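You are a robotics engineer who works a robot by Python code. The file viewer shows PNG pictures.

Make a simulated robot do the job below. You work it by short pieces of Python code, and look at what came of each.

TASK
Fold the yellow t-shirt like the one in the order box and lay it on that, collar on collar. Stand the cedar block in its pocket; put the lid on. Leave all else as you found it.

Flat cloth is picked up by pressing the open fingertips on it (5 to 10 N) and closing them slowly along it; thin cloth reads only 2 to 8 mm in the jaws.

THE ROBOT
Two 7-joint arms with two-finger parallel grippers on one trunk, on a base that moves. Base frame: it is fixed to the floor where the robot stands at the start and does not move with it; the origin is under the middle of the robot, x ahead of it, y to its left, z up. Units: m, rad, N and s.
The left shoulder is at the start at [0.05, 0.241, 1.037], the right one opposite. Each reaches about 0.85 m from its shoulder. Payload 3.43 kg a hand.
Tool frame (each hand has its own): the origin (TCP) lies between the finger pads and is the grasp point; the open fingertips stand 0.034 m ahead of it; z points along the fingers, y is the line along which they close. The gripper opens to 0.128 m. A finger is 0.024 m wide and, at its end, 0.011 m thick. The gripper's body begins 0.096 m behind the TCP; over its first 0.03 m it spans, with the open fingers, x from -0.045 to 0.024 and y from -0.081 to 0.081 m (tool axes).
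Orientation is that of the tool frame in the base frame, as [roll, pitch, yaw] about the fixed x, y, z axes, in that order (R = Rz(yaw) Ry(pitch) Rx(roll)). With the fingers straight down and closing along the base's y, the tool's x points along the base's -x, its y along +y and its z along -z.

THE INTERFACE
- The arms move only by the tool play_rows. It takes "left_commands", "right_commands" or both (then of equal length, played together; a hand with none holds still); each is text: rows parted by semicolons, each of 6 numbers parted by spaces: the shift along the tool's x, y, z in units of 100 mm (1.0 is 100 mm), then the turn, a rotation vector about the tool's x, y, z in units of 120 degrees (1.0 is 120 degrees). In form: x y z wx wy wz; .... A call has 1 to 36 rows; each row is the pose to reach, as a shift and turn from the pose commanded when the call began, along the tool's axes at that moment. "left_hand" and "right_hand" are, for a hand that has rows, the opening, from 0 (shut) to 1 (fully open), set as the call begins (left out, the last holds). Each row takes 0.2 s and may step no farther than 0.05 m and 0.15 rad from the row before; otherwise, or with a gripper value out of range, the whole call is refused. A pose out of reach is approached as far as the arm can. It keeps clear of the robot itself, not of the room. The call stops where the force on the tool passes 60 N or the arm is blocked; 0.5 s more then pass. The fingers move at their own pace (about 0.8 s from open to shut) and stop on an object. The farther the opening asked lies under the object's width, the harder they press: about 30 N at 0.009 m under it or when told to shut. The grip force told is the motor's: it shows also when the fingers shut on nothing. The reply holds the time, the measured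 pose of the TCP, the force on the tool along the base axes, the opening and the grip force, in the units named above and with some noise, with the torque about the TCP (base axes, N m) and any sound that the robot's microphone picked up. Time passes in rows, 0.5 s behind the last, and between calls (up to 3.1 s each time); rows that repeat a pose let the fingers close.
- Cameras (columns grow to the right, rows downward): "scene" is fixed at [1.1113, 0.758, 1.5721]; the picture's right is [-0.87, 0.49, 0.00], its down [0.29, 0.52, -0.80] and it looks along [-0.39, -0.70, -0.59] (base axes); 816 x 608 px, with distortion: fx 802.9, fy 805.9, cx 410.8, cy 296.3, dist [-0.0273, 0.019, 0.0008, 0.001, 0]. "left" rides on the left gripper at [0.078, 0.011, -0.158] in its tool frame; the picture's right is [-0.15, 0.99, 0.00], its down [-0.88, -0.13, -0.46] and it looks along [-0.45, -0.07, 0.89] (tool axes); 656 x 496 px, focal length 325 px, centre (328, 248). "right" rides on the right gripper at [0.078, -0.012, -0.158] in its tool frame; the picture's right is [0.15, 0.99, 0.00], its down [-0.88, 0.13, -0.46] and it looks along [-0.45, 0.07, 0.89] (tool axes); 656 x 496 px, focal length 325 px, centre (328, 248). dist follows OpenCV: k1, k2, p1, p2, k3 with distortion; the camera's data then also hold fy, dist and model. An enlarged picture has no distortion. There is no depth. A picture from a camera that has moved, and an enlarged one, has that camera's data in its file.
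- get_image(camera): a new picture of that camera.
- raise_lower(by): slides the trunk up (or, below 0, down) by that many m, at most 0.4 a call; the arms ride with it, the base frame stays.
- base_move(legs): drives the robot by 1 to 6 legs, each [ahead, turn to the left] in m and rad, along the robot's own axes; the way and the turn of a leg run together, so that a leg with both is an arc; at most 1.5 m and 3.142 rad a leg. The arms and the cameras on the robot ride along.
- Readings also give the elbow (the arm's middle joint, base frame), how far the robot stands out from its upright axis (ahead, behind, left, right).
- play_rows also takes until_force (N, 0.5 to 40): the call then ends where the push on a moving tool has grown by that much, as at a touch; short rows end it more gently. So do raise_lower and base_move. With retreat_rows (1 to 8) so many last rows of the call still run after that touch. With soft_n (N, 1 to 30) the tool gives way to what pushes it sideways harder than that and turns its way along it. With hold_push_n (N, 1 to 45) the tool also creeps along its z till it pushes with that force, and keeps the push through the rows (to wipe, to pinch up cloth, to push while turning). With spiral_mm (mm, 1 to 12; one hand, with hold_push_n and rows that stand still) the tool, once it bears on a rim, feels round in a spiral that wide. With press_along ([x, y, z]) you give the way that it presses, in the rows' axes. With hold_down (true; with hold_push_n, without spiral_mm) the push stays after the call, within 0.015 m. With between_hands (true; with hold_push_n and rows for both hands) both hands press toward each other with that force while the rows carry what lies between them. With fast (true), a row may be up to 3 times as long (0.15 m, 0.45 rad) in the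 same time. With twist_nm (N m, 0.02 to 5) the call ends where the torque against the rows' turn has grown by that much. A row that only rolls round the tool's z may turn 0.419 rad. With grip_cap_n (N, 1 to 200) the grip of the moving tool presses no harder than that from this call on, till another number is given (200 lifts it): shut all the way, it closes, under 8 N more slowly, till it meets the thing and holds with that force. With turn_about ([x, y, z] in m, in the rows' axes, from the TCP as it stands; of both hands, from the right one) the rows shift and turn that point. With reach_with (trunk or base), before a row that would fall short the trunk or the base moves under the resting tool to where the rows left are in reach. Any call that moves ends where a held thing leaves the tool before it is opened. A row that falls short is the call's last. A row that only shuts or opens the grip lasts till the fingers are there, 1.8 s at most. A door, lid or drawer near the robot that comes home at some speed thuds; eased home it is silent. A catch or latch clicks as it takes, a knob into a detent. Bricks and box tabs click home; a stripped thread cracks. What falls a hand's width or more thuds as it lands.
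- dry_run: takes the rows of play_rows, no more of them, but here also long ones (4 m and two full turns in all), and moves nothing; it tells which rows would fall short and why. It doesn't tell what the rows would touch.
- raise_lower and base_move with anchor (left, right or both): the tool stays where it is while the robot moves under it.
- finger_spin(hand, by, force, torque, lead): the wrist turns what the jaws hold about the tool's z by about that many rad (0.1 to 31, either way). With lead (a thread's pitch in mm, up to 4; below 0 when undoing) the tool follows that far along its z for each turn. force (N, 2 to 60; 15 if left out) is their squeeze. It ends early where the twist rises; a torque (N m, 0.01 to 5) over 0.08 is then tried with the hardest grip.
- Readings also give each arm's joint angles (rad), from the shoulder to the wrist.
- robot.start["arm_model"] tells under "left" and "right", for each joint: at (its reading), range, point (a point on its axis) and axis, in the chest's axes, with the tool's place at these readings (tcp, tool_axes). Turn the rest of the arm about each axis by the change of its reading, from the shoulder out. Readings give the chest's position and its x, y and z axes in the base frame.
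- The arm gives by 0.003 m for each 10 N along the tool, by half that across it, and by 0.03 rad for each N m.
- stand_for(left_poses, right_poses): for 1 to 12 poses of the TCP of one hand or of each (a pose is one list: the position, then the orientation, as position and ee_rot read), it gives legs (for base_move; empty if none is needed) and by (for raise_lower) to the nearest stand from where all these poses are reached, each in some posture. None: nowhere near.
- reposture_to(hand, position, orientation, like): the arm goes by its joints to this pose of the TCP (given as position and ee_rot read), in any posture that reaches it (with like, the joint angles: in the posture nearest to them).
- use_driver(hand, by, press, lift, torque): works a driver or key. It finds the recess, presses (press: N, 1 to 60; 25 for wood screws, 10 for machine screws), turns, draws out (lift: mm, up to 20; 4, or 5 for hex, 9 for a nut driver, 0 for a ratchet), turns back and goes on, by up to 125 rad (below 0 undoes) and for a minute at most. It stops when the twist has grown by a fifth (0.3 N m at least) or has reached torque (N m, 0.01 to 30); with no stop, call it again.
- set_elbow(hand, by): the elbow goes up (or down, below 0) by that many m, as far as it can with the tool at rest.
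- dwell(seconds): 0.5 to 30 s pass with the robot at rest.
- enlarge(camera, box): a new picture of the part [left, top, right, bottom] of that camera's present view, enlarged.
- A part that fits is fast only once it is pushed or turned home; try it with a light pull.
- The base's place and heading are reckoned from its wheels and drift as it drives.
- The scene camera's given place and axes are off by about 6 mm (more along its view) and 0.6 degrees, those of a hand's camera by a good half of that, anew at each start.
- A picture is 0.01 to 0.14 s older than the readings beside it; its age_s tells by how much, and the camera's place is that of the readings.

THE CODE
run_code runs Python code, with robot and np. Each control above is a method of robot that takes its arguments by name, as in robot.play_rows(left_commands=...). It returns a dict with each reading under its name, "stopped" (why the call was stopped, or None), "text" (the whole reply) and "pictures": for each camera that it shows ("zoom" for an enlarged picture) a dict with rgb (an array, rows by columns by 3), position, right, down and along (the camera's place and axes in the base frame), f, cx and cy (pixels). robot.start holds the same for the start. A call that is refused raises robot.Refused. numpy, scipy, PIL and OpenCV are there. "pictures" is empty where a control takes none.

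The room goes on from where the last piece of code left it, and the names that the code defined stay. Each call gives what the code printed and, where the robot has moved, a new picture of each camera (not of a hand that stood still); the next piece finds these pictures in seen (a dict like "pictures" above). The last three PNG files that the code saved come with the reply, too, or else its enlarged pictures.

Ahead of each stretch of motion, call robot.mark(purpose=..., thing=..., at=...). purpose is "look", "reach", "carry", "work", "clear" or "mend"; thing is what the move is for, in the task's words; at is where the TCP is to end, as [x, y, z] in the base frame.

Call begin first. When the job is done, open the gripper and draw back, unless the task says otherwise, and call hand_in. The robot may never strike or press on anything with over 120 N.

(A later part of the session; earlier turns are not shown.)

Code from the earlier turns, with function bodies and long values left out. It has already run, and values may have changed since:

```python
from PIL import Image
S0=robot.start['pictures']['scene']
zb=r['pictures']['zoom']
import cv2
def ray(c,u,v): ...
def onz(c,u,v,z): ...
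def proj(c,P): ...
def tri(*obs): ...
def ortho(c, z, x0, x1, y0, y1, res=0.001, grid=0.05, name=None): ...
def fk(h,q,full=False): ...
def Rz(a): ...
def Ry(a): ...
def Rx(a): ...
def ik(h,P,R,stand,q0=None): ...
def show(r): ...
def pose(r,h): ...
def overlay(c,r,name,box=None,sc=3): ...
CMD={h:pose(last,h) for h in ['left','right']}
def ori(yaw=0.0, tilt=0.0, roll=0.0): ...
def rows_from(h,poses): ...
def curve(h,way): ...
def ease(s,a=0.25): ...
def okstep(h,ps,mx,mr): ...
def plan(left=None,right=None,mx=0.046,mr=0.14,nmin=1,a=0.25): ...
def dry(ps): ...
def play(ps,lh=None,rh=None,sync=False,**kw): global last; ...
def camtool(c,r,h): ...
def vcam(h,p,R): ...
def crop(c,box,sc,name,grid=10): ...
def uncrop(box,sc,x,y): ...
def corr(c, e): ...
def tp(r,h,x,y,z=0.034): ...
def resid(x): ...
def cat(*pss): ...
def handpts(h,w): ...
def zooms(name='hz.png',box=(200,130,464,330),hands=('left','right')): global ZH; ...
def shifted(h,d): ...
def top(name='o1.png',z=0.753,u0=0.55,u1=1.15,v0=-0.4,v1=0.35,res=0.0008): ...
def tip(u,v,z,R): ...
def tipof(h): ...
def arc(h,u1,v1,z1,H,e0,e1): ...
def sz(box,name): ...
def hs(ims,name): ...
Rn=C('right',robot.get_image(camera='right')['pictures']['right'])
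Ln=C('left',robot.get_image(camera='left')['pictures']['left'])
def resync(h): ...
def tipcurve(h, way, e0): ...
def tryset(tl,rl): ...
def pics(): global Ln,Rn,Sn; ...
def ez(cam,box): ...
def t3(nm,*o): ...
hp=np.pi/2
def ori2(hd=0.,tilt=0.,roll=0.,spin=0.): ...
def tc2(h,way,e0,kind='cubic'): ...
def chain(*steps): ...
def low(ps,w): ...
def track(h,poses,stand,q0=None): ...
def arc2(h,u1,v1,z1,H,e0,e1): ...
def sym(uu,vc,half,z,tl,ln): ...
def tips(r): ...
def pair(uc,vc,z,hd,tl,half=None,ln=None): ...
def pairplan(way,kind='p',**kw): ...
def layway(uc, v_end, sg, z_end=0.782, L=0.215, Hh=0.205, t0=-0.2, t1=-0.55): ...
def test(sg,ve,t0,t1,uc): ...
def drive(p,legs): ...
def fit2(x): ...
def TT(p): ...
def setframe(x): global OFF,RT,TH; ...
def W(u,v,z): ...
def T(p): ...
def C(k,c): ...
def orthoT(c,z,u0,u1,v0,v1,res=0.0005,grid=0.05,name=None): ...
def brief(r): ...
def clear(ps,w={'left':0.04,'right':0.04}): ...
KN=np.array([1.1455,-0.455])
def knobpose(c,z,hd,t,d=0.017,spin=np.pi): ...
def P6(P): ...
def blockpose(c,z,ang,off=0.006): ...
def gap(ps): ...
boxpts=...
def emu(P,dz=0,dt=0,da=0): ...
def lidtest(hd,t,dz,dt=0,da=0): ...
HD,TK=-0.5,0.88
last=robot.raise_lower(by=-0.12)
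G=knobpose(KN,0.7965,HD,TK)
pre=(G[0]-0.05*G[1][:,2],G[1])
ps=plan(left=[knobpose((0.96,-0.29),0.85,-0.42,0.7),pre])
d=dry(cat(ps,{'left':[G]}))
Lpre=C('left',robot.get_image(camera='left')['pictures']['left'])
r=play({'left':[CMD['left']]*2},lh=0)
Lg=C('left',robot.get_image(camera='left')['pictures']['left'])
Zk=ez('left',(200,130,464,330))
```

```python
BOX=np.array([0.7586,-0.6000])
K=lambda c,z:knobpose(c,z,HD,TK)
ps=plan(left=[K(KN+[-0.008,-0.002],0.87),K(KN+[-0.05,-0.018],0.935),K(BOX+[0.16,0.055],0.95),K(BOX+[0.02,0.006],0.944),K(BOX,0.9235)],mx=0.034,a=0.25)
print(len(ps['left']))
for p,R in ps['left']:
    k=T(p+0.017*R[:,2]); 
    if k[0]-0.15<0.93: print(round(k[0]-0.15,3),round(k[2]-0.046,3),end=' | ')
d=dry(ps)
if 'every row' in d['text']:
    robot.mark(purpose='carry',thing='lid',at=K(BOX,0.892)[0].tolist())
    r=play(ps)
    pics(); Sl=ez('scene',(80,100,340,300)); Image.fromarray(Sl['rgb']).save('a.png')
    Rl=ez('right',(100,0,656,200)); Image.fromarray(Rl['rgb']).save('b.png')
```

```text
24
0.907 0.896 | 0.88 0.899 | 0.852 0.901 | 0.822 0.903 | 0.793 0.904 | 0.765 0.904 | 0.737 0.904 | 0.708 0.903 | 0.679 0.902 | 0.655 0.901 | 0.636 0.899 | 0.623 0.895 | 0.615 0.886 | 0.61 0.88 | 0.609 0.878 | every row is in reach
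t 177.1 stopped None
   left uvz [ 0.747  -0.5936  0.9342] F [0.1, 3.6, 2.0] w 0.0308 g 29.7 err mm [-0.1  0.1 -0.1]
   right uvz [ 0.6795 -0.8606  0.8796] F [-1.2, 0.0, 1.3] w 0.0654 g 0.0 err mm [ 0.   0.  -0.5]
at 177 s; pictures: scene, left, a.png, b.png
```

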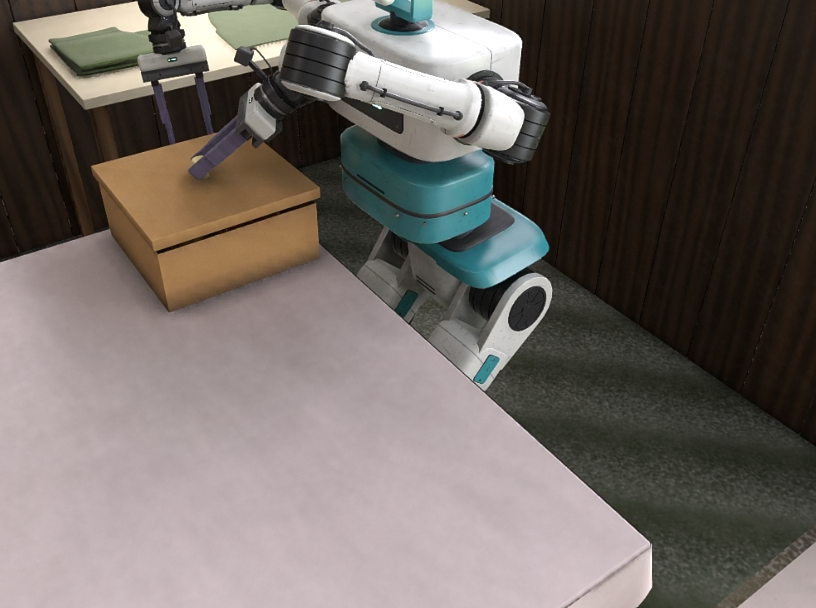

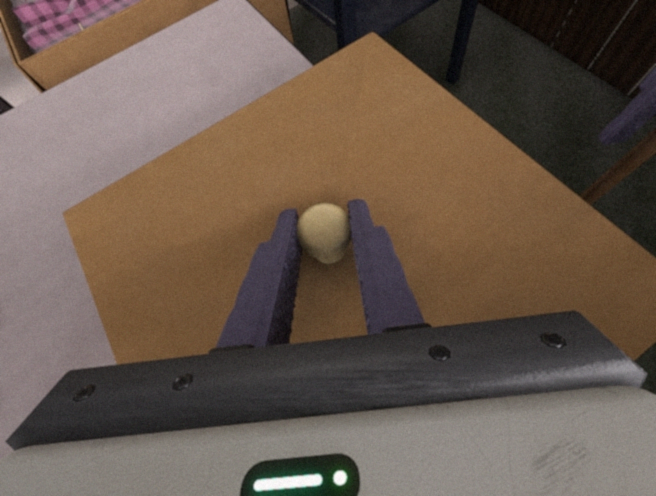

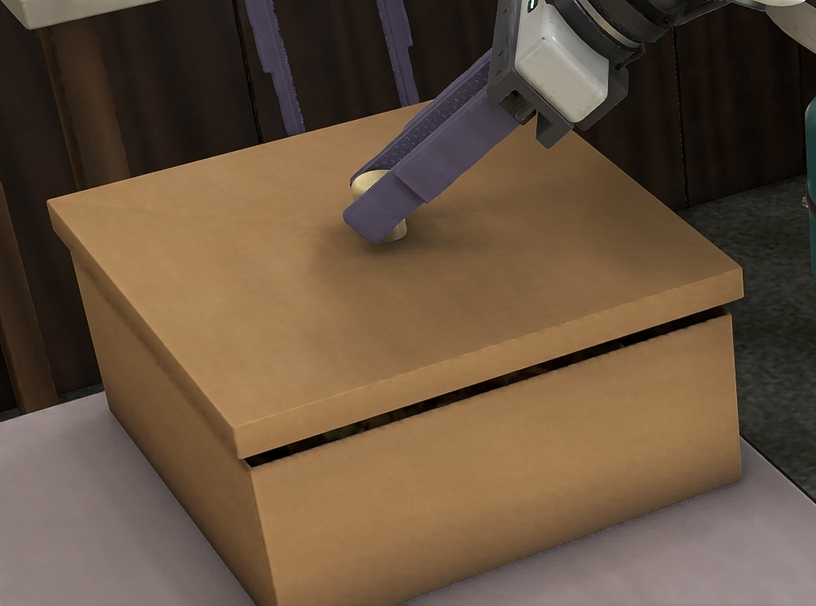

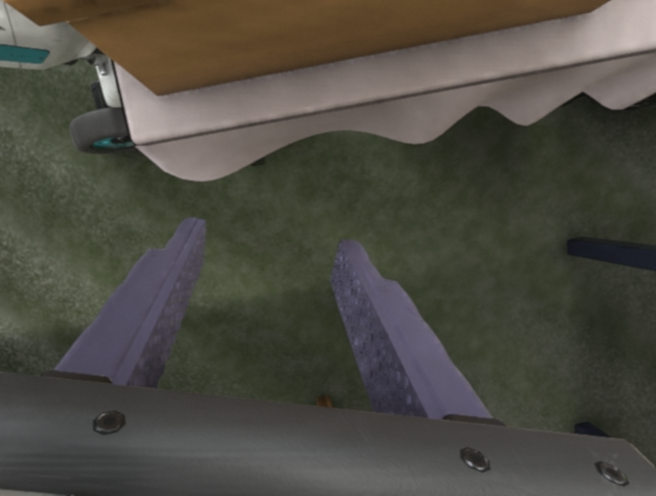

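```python
print('lid top',[T(onz(Sl,u,v,0.8967))[:2] for u,v in [(47,201),(234,428),(741,268)]])
print('lid bottom',[T(onz(Sl,u,v,0.877))[:2] for u,v in [(238,459),(744,297)]])
print('rim',[T(onz(Sl,u,v,0.8645))[:2] for u,v in [(249,466),(731,314)]])
Rc=ez('right',(90,0,250,90)); im=Rc['rgb'].copy()
for pts_,col in ((boxpts(BOX,0,0.3,0.3,0.877),(0,255,0)),(boxpts(BOX,0,0.288,0.288,0.7505),(0,0,255))):
    q=proj(Rc,pts_[:1])[0]; cv2.drawMarker(im,tuple(q.round().astype(int)),col,0,20,1)
Image.fromarray(im).save('a.png')
Lq=C('left',robot.get_image(camera='left')['pictures']['left'])
print('hand cam',[T(onz(Lq,u,v,0.8967))[:2] for u,v in [(63,213),(372,32.5)]],'at pick',[T(onz(Lg,u,v,0.7697))[:2] for u,v in [(63,213),(372,32.5)]])
```

```text
lid top [array([ 0.9092, -0.7467]), array([ 0.9089, -0.4481]), array([ 0.6105, -0.4491])]
lid bottom [array([ 0.9097, -0.45  ]), array([ 0.6092, -0.45  ])]
rim [array([ 0.9023, -0.4598]), array([ 0.6149, -0.4565])]
hand cam [array([ 0.9068, -0.4525]), array([ 0.9085, -0.7496])] at pick [array([ 1.2945, -0.3073]), array([ 1.2962, -0.6051])]
at 177 s; pictures: a.png
```

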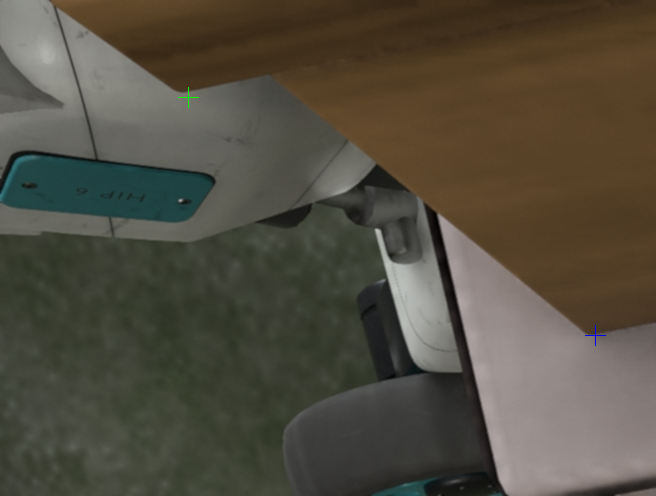

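```python
B2=BOX+[-0.0003,-0.0003]
ps={'left':[K(B2,z) for z in (0.918,0.913,0.908,0.903,0.899,0.896,0.893,0.890,0.888)]}
r=play(ps,until_force=8); p,R=pose(r,'left'); print('knob',T(p+0.017*R[:,2]),[l for l in r['text'].split('\n') if 'sound' in l or 'heard' in l])
Sl=ez('scene',(80,100,340,300)); Image.fromarray(Sl['rgb']).save('a.png')
Rc=ez('right',(90,0,250,90)); Image.fromarray(Rc['rgb']).save('b.png')
```

```text
t 179.4 stopped stopped in row 9 (left hand): the force on the tool changed by as much as was asked; the commanded pose now lies on the row's line, as far along as the tool got
   left uvz [ 0.7462 -0.5942  0.9069] F [1.5, 0.3, 1.5] w 0.0308 g 30.2 err mm [-0.6 -0.2  8.1]
   right uvz [ 0.6793 -0.8606  0.8796] F [-0.8, -0.2, 1.1] w 0.0654 g 0.1 err mm [-0.2  0.  -0.5]
knob [ 0.7577 -0.6005  0.8961] []
at 179 s; pictures: scene, left, a.png, b.png
```

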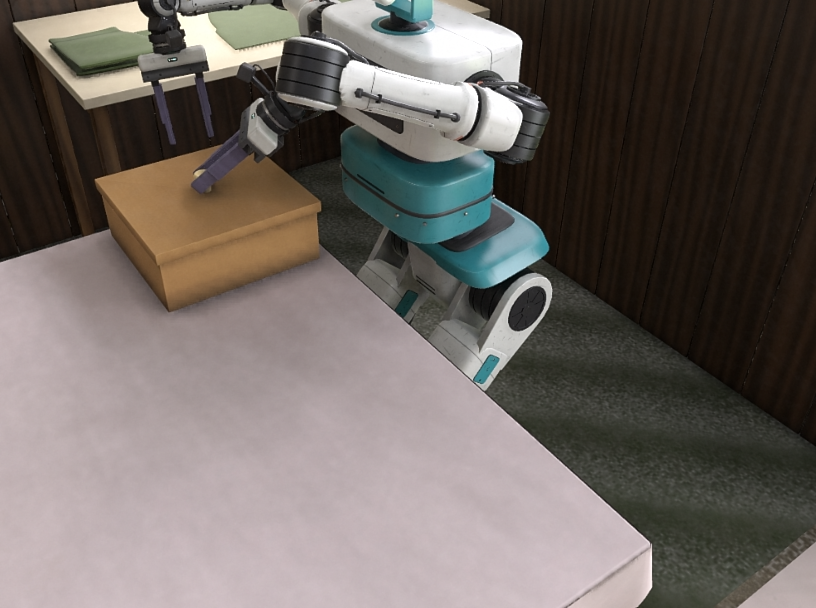

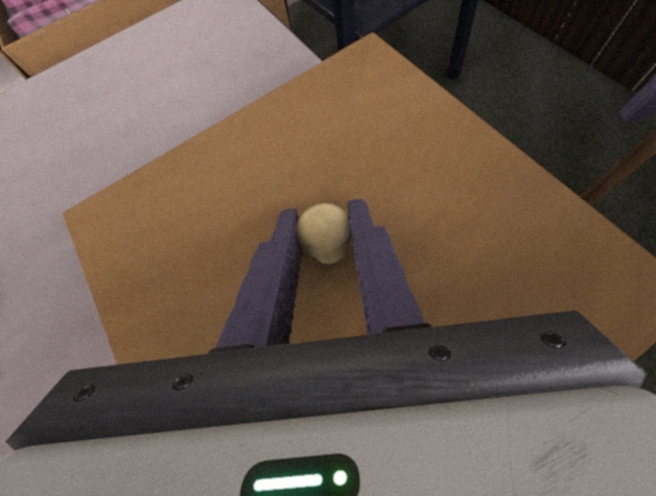

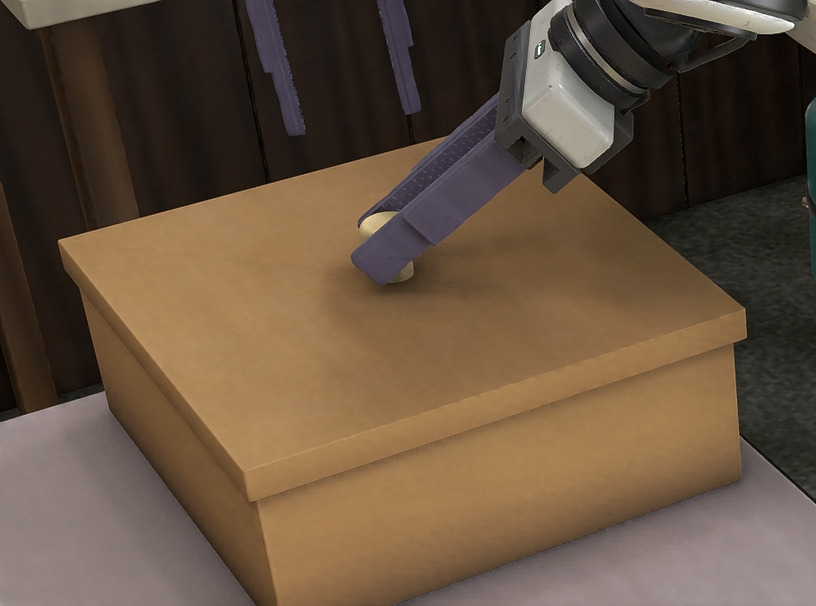

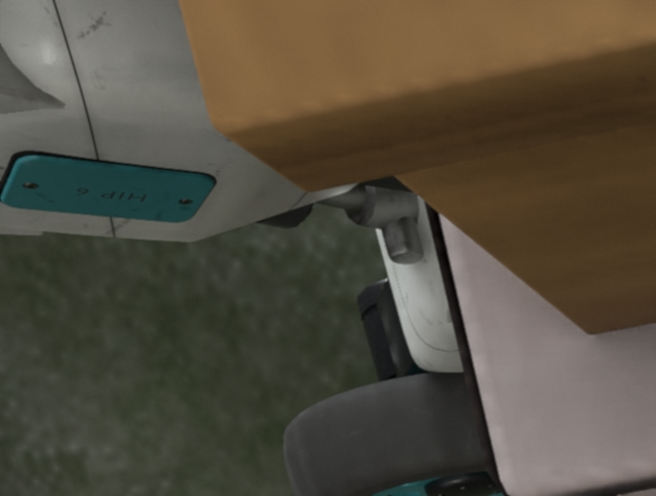

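```python
robot.mark(purpose='work',thing='lid',at=K(B2,0.894)[0].tolist())
ps={'left':[shifted('left',(0,0,-z)) for z in (0.002,0.004,0.0055,0.007,0.007)]}
r=play(ps,until_force=20); p,R=pose(r,'left'); print('knob',T(p+0.017*R[:,2])); print(r['text'])
Sl=ez('scene',(80,100,340,300)); Image.fromarray(Sl['rgb']).save('a.png')
```

```text
t 180.6 stopped None
   left uvz [ 0.7456 -0.5938  0.9061] F [-0.9, 1.5, 15.2] w 0.0308 g 29.6 err mm [-0.6  0.4  6.2]
   right uvz [ 0.6789 -0.8602  0.88  ] F [-0.8, -0.1, 2.1] w 0.0654 g 0.0 err mm [-0.7  0.4 -0.1]
knob [ 0.7572 -0.6002  0.8954]
time_s: 180.6
left_position: [0.7971, -0.503, 0.9061]
left_ee_rot: [3.141, -0.892, -0.375]
left_contact_force: [-0.9, 1.5, 15.2]
left_wrist_torque: [-0.03, 0.22, 0.01]
left_grip_width: 0.0308
left_grip_force: 29.6
left_joint angles: [1.957, -0.265, -1.812, 1.99, -2.269, 1.33, 1.96]
left_elbow: [0.722, -0.181, 1.181]
right_position: [0.764, -0.7756, 0.88]
right_ee_rot: [-3.065, -0.237, 1.37]
right_contact_force: [-0.8, -0.1, 2.1]
right_wrist_torque: [-0.01, -0.06, 0.16]
right_grip_width: 0.0654
right_grip_force: 0.0
right_joint angles: [1.525, 1.885, -1.424, 2.051, -1.265, 1.604, -1.038]
right_elbow: [0.482, -0.911, 1.081]
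left joints allow a turn about the tool's z of: [0.175, -1.745]
trunk travel left (down, up): [-0.246, 0.155]
robot x, y, heading: [0.423, -0.3721, 0.159]
stands out: [0.4, 0.28, 0.3, 0.59]
chest position: [0.4231, -0.3705, 1.0747]
chest axes: [[0.9877, 0.1563, 0.001], [-0.1563, 0.9877, -0.0006], [-0.0011, 0.0005, 1.0]]
at 181 s; pictures: scene, a.png
```

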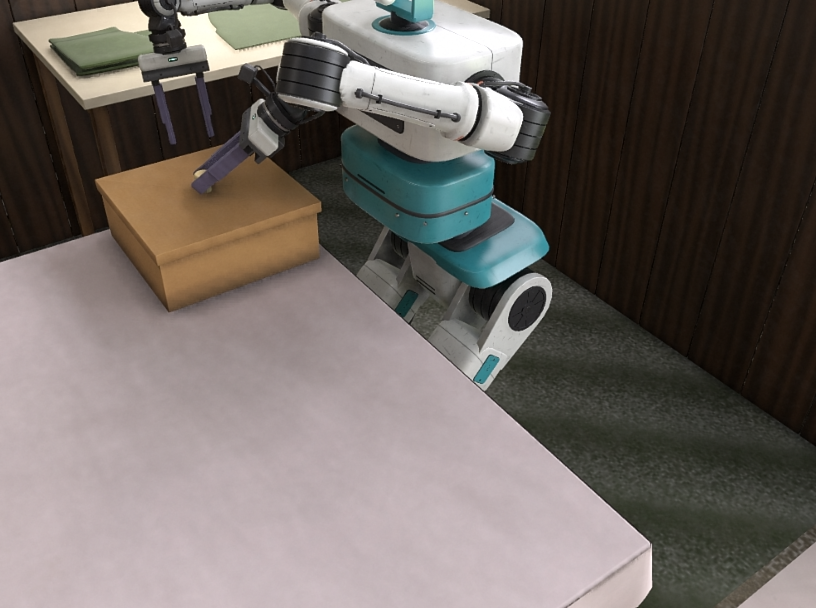

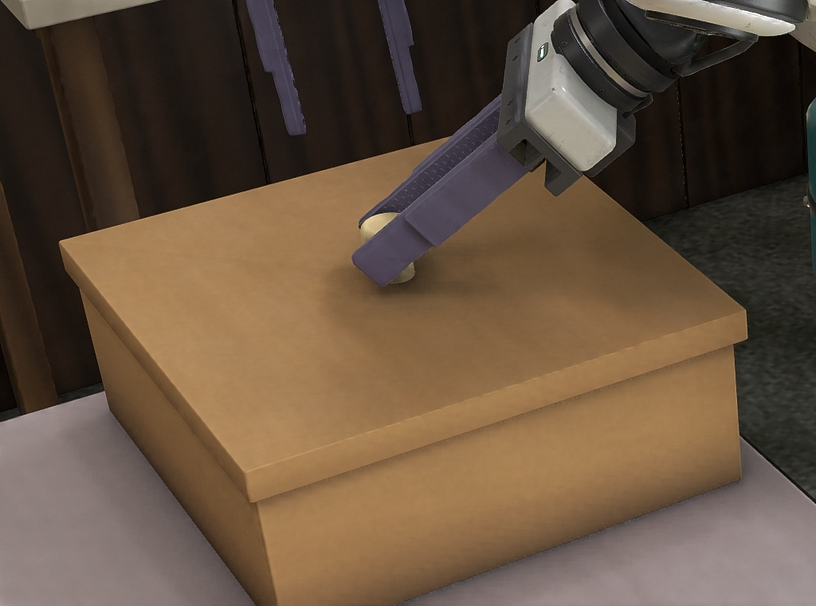

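```python
P0=shifted('left',(0,0,0.0058))
sv=dict(CMD); CMD['left']=P0
p2=plan(left=[(P0[0]-0.025*P0[1][:,2]+[0,0,0.03],P0[1]),knobpose((0.74,-0.45),0.99,-0.45,0.6),knobpose((0.73,-0.28),1.0,-0.35,0.4)],mx=0.044)
CMD.update(sv); ps=cat({'left':[P0]*4},p2); d=dry(ps)
if 'every row' in d['text']:
    robot.mark(purpose='clear',thing='lid',at=ps['left'][-1][0].tolist())
    r=play(ps,lh=0.6)
    Sl=ez('scene',(80,100,340,320)); Image.fromarray(Sl['rgb']).save('a.png')
    S9=robot.get_image(camera='scene')['pictures']['scene']
    Image.fromarray(np.hstack([S0['rgb'],S9['rgb']])).save('b.png')
```

```text
left hand would fall short: row 7, 8 (row 7: the arm would meet the robot's body; short by 0.018 m and 0.0 rad; another posture of the arm reaches the last pose; with reach_with the robot looks for a place from which the rows are in reach)
at 181 s; pictures: scene
```

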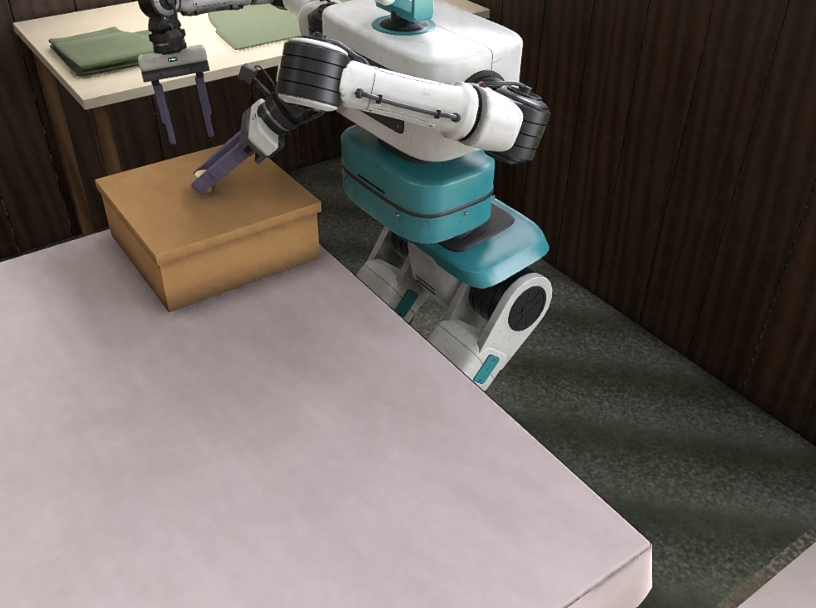

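```python
sv=dict(CMD); CMD['left']=P0
p2=plan(left=[knobpose(BOX+[0.003,0.003],0.945,HD,0.84),knobpose((0.78,-0.47),0.985,-0.5,0.7),knobpose((0.78,-0.28),0.99,-0.4,0.5)],mx=0.044)
CMD.update(sv); ps=cat({'left':[P0]*4},p2); d=dry(ps)
if 'every row' in d['text']:
    robot.mark(purpose='clear',thing='lid',at=ps['left'][-1][0].tolist())
    r=play(ps,lh=0.6)
    Sl=ez('scene',(80,100,340,320)); Image.fromarray(Sl['rgb']).save('a.png')
    S9=robot.get_image(camera='scene')['pictures']['scene']
    Image.fromarray(np.hstack([S0['rgb'],S9['rgb']])).save('b.png')
```

```text
every row is in reach
t 184.7 stopped None
   left uvz [ 0.7727 -0.2759  1.0039] F [-1.1, -0.5, -1.4] w 0.077 g 0.2 err mm [ 0.2  0.9 -1. ]
   right uvz [ 0.6795 -0.8605  0.8797] F [-0.3, 0.1, 1.9] w 0.0654 g 0.0 err mm [-0.1  0.1 -0.4]
at 185 s; pictures: scene, left, a.png, b.png
```

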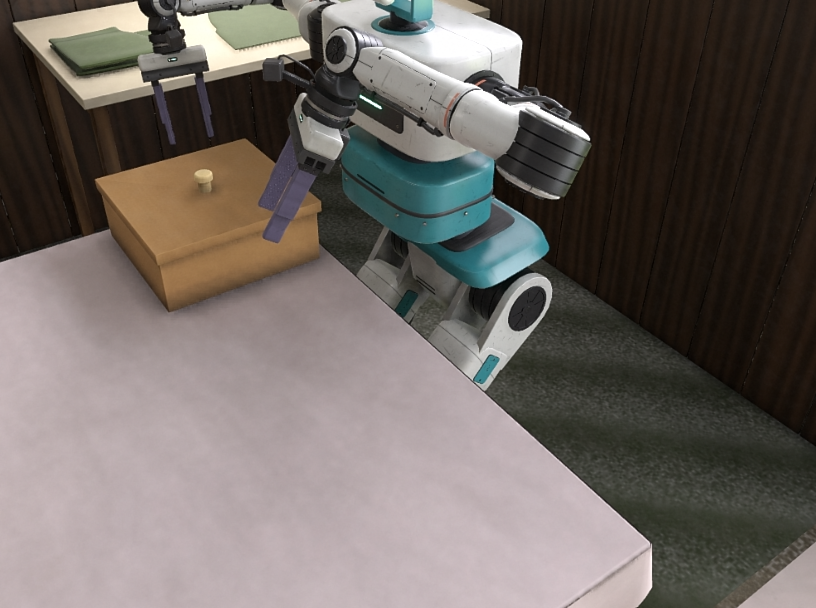

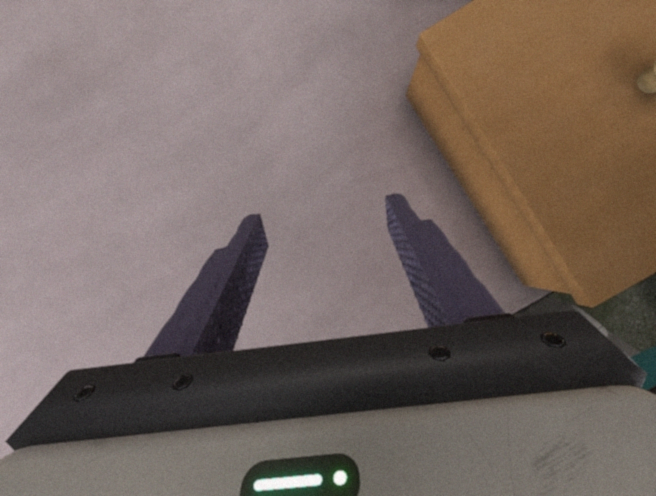

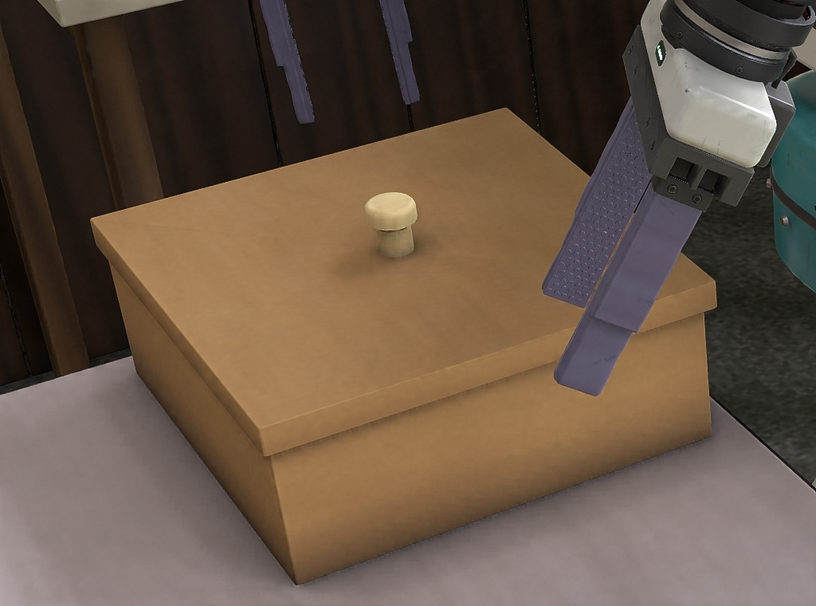

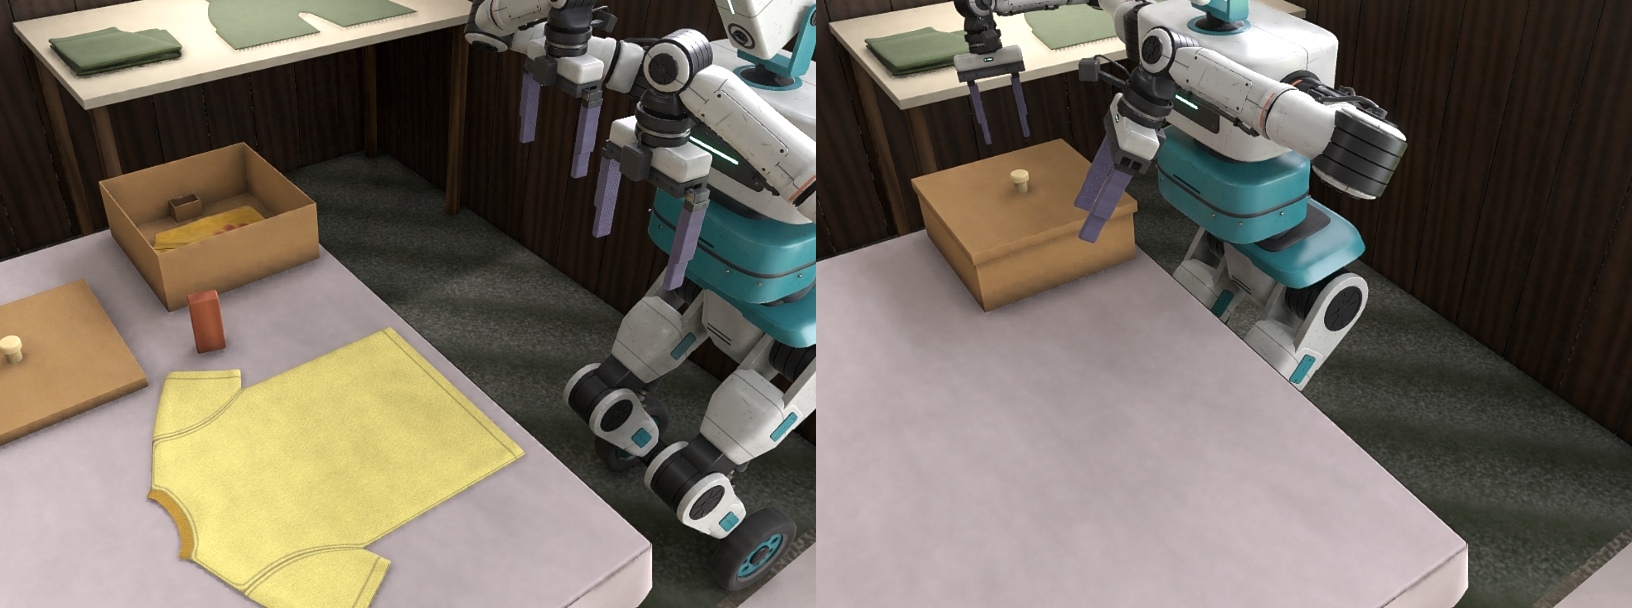

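```python
ps=plan(right=[(W(0.62,-0.90,1.0),ori2(0,0,0.15,-hp*1.2))]); d=dry(ps)
if 'every row' in d['text']:
    robot.mark(purpose='clear',thing='order box',at=ps['right'][-1][0].tolist())
    r=play(ps)
```

```text
every row is in reach
t 186.1 stopped None
   left uvz [ 0.7726 -0.2763  1.0039] F [-0.8, 0.3, -1.4] w 0.077 g 0.0 err mm [ 0.1  0.5 -1. ]
   right uvz [ 0.6199 -0.8997  0.9996] F [-1.0, -0.3, 1.1] w 0.0654 g 0.1 err mm [-0.1  0.3 -0.4]
at 186 s; pictures: scene, right
```

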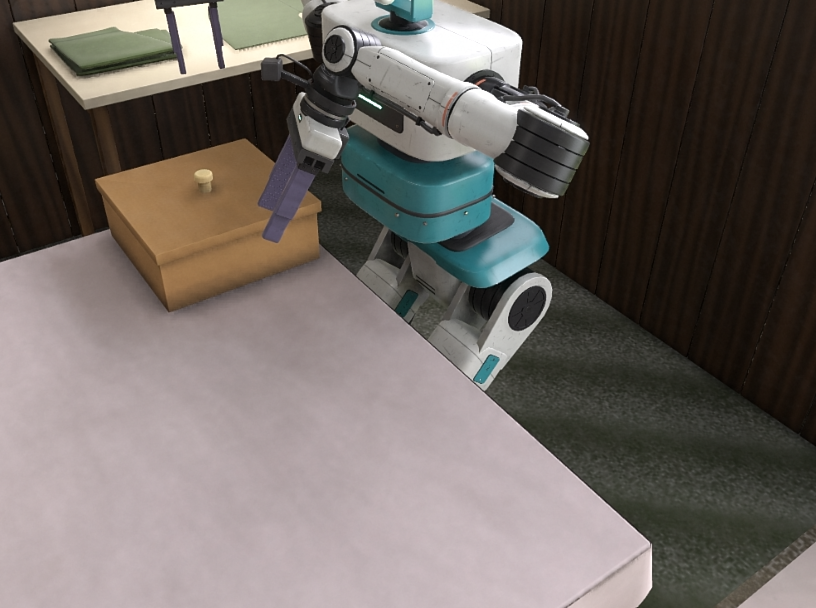

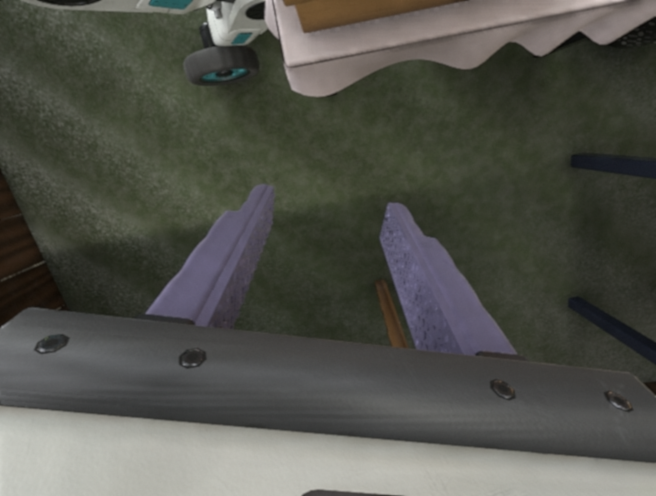

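Request:
hand_in()

```text
Handed in.
```

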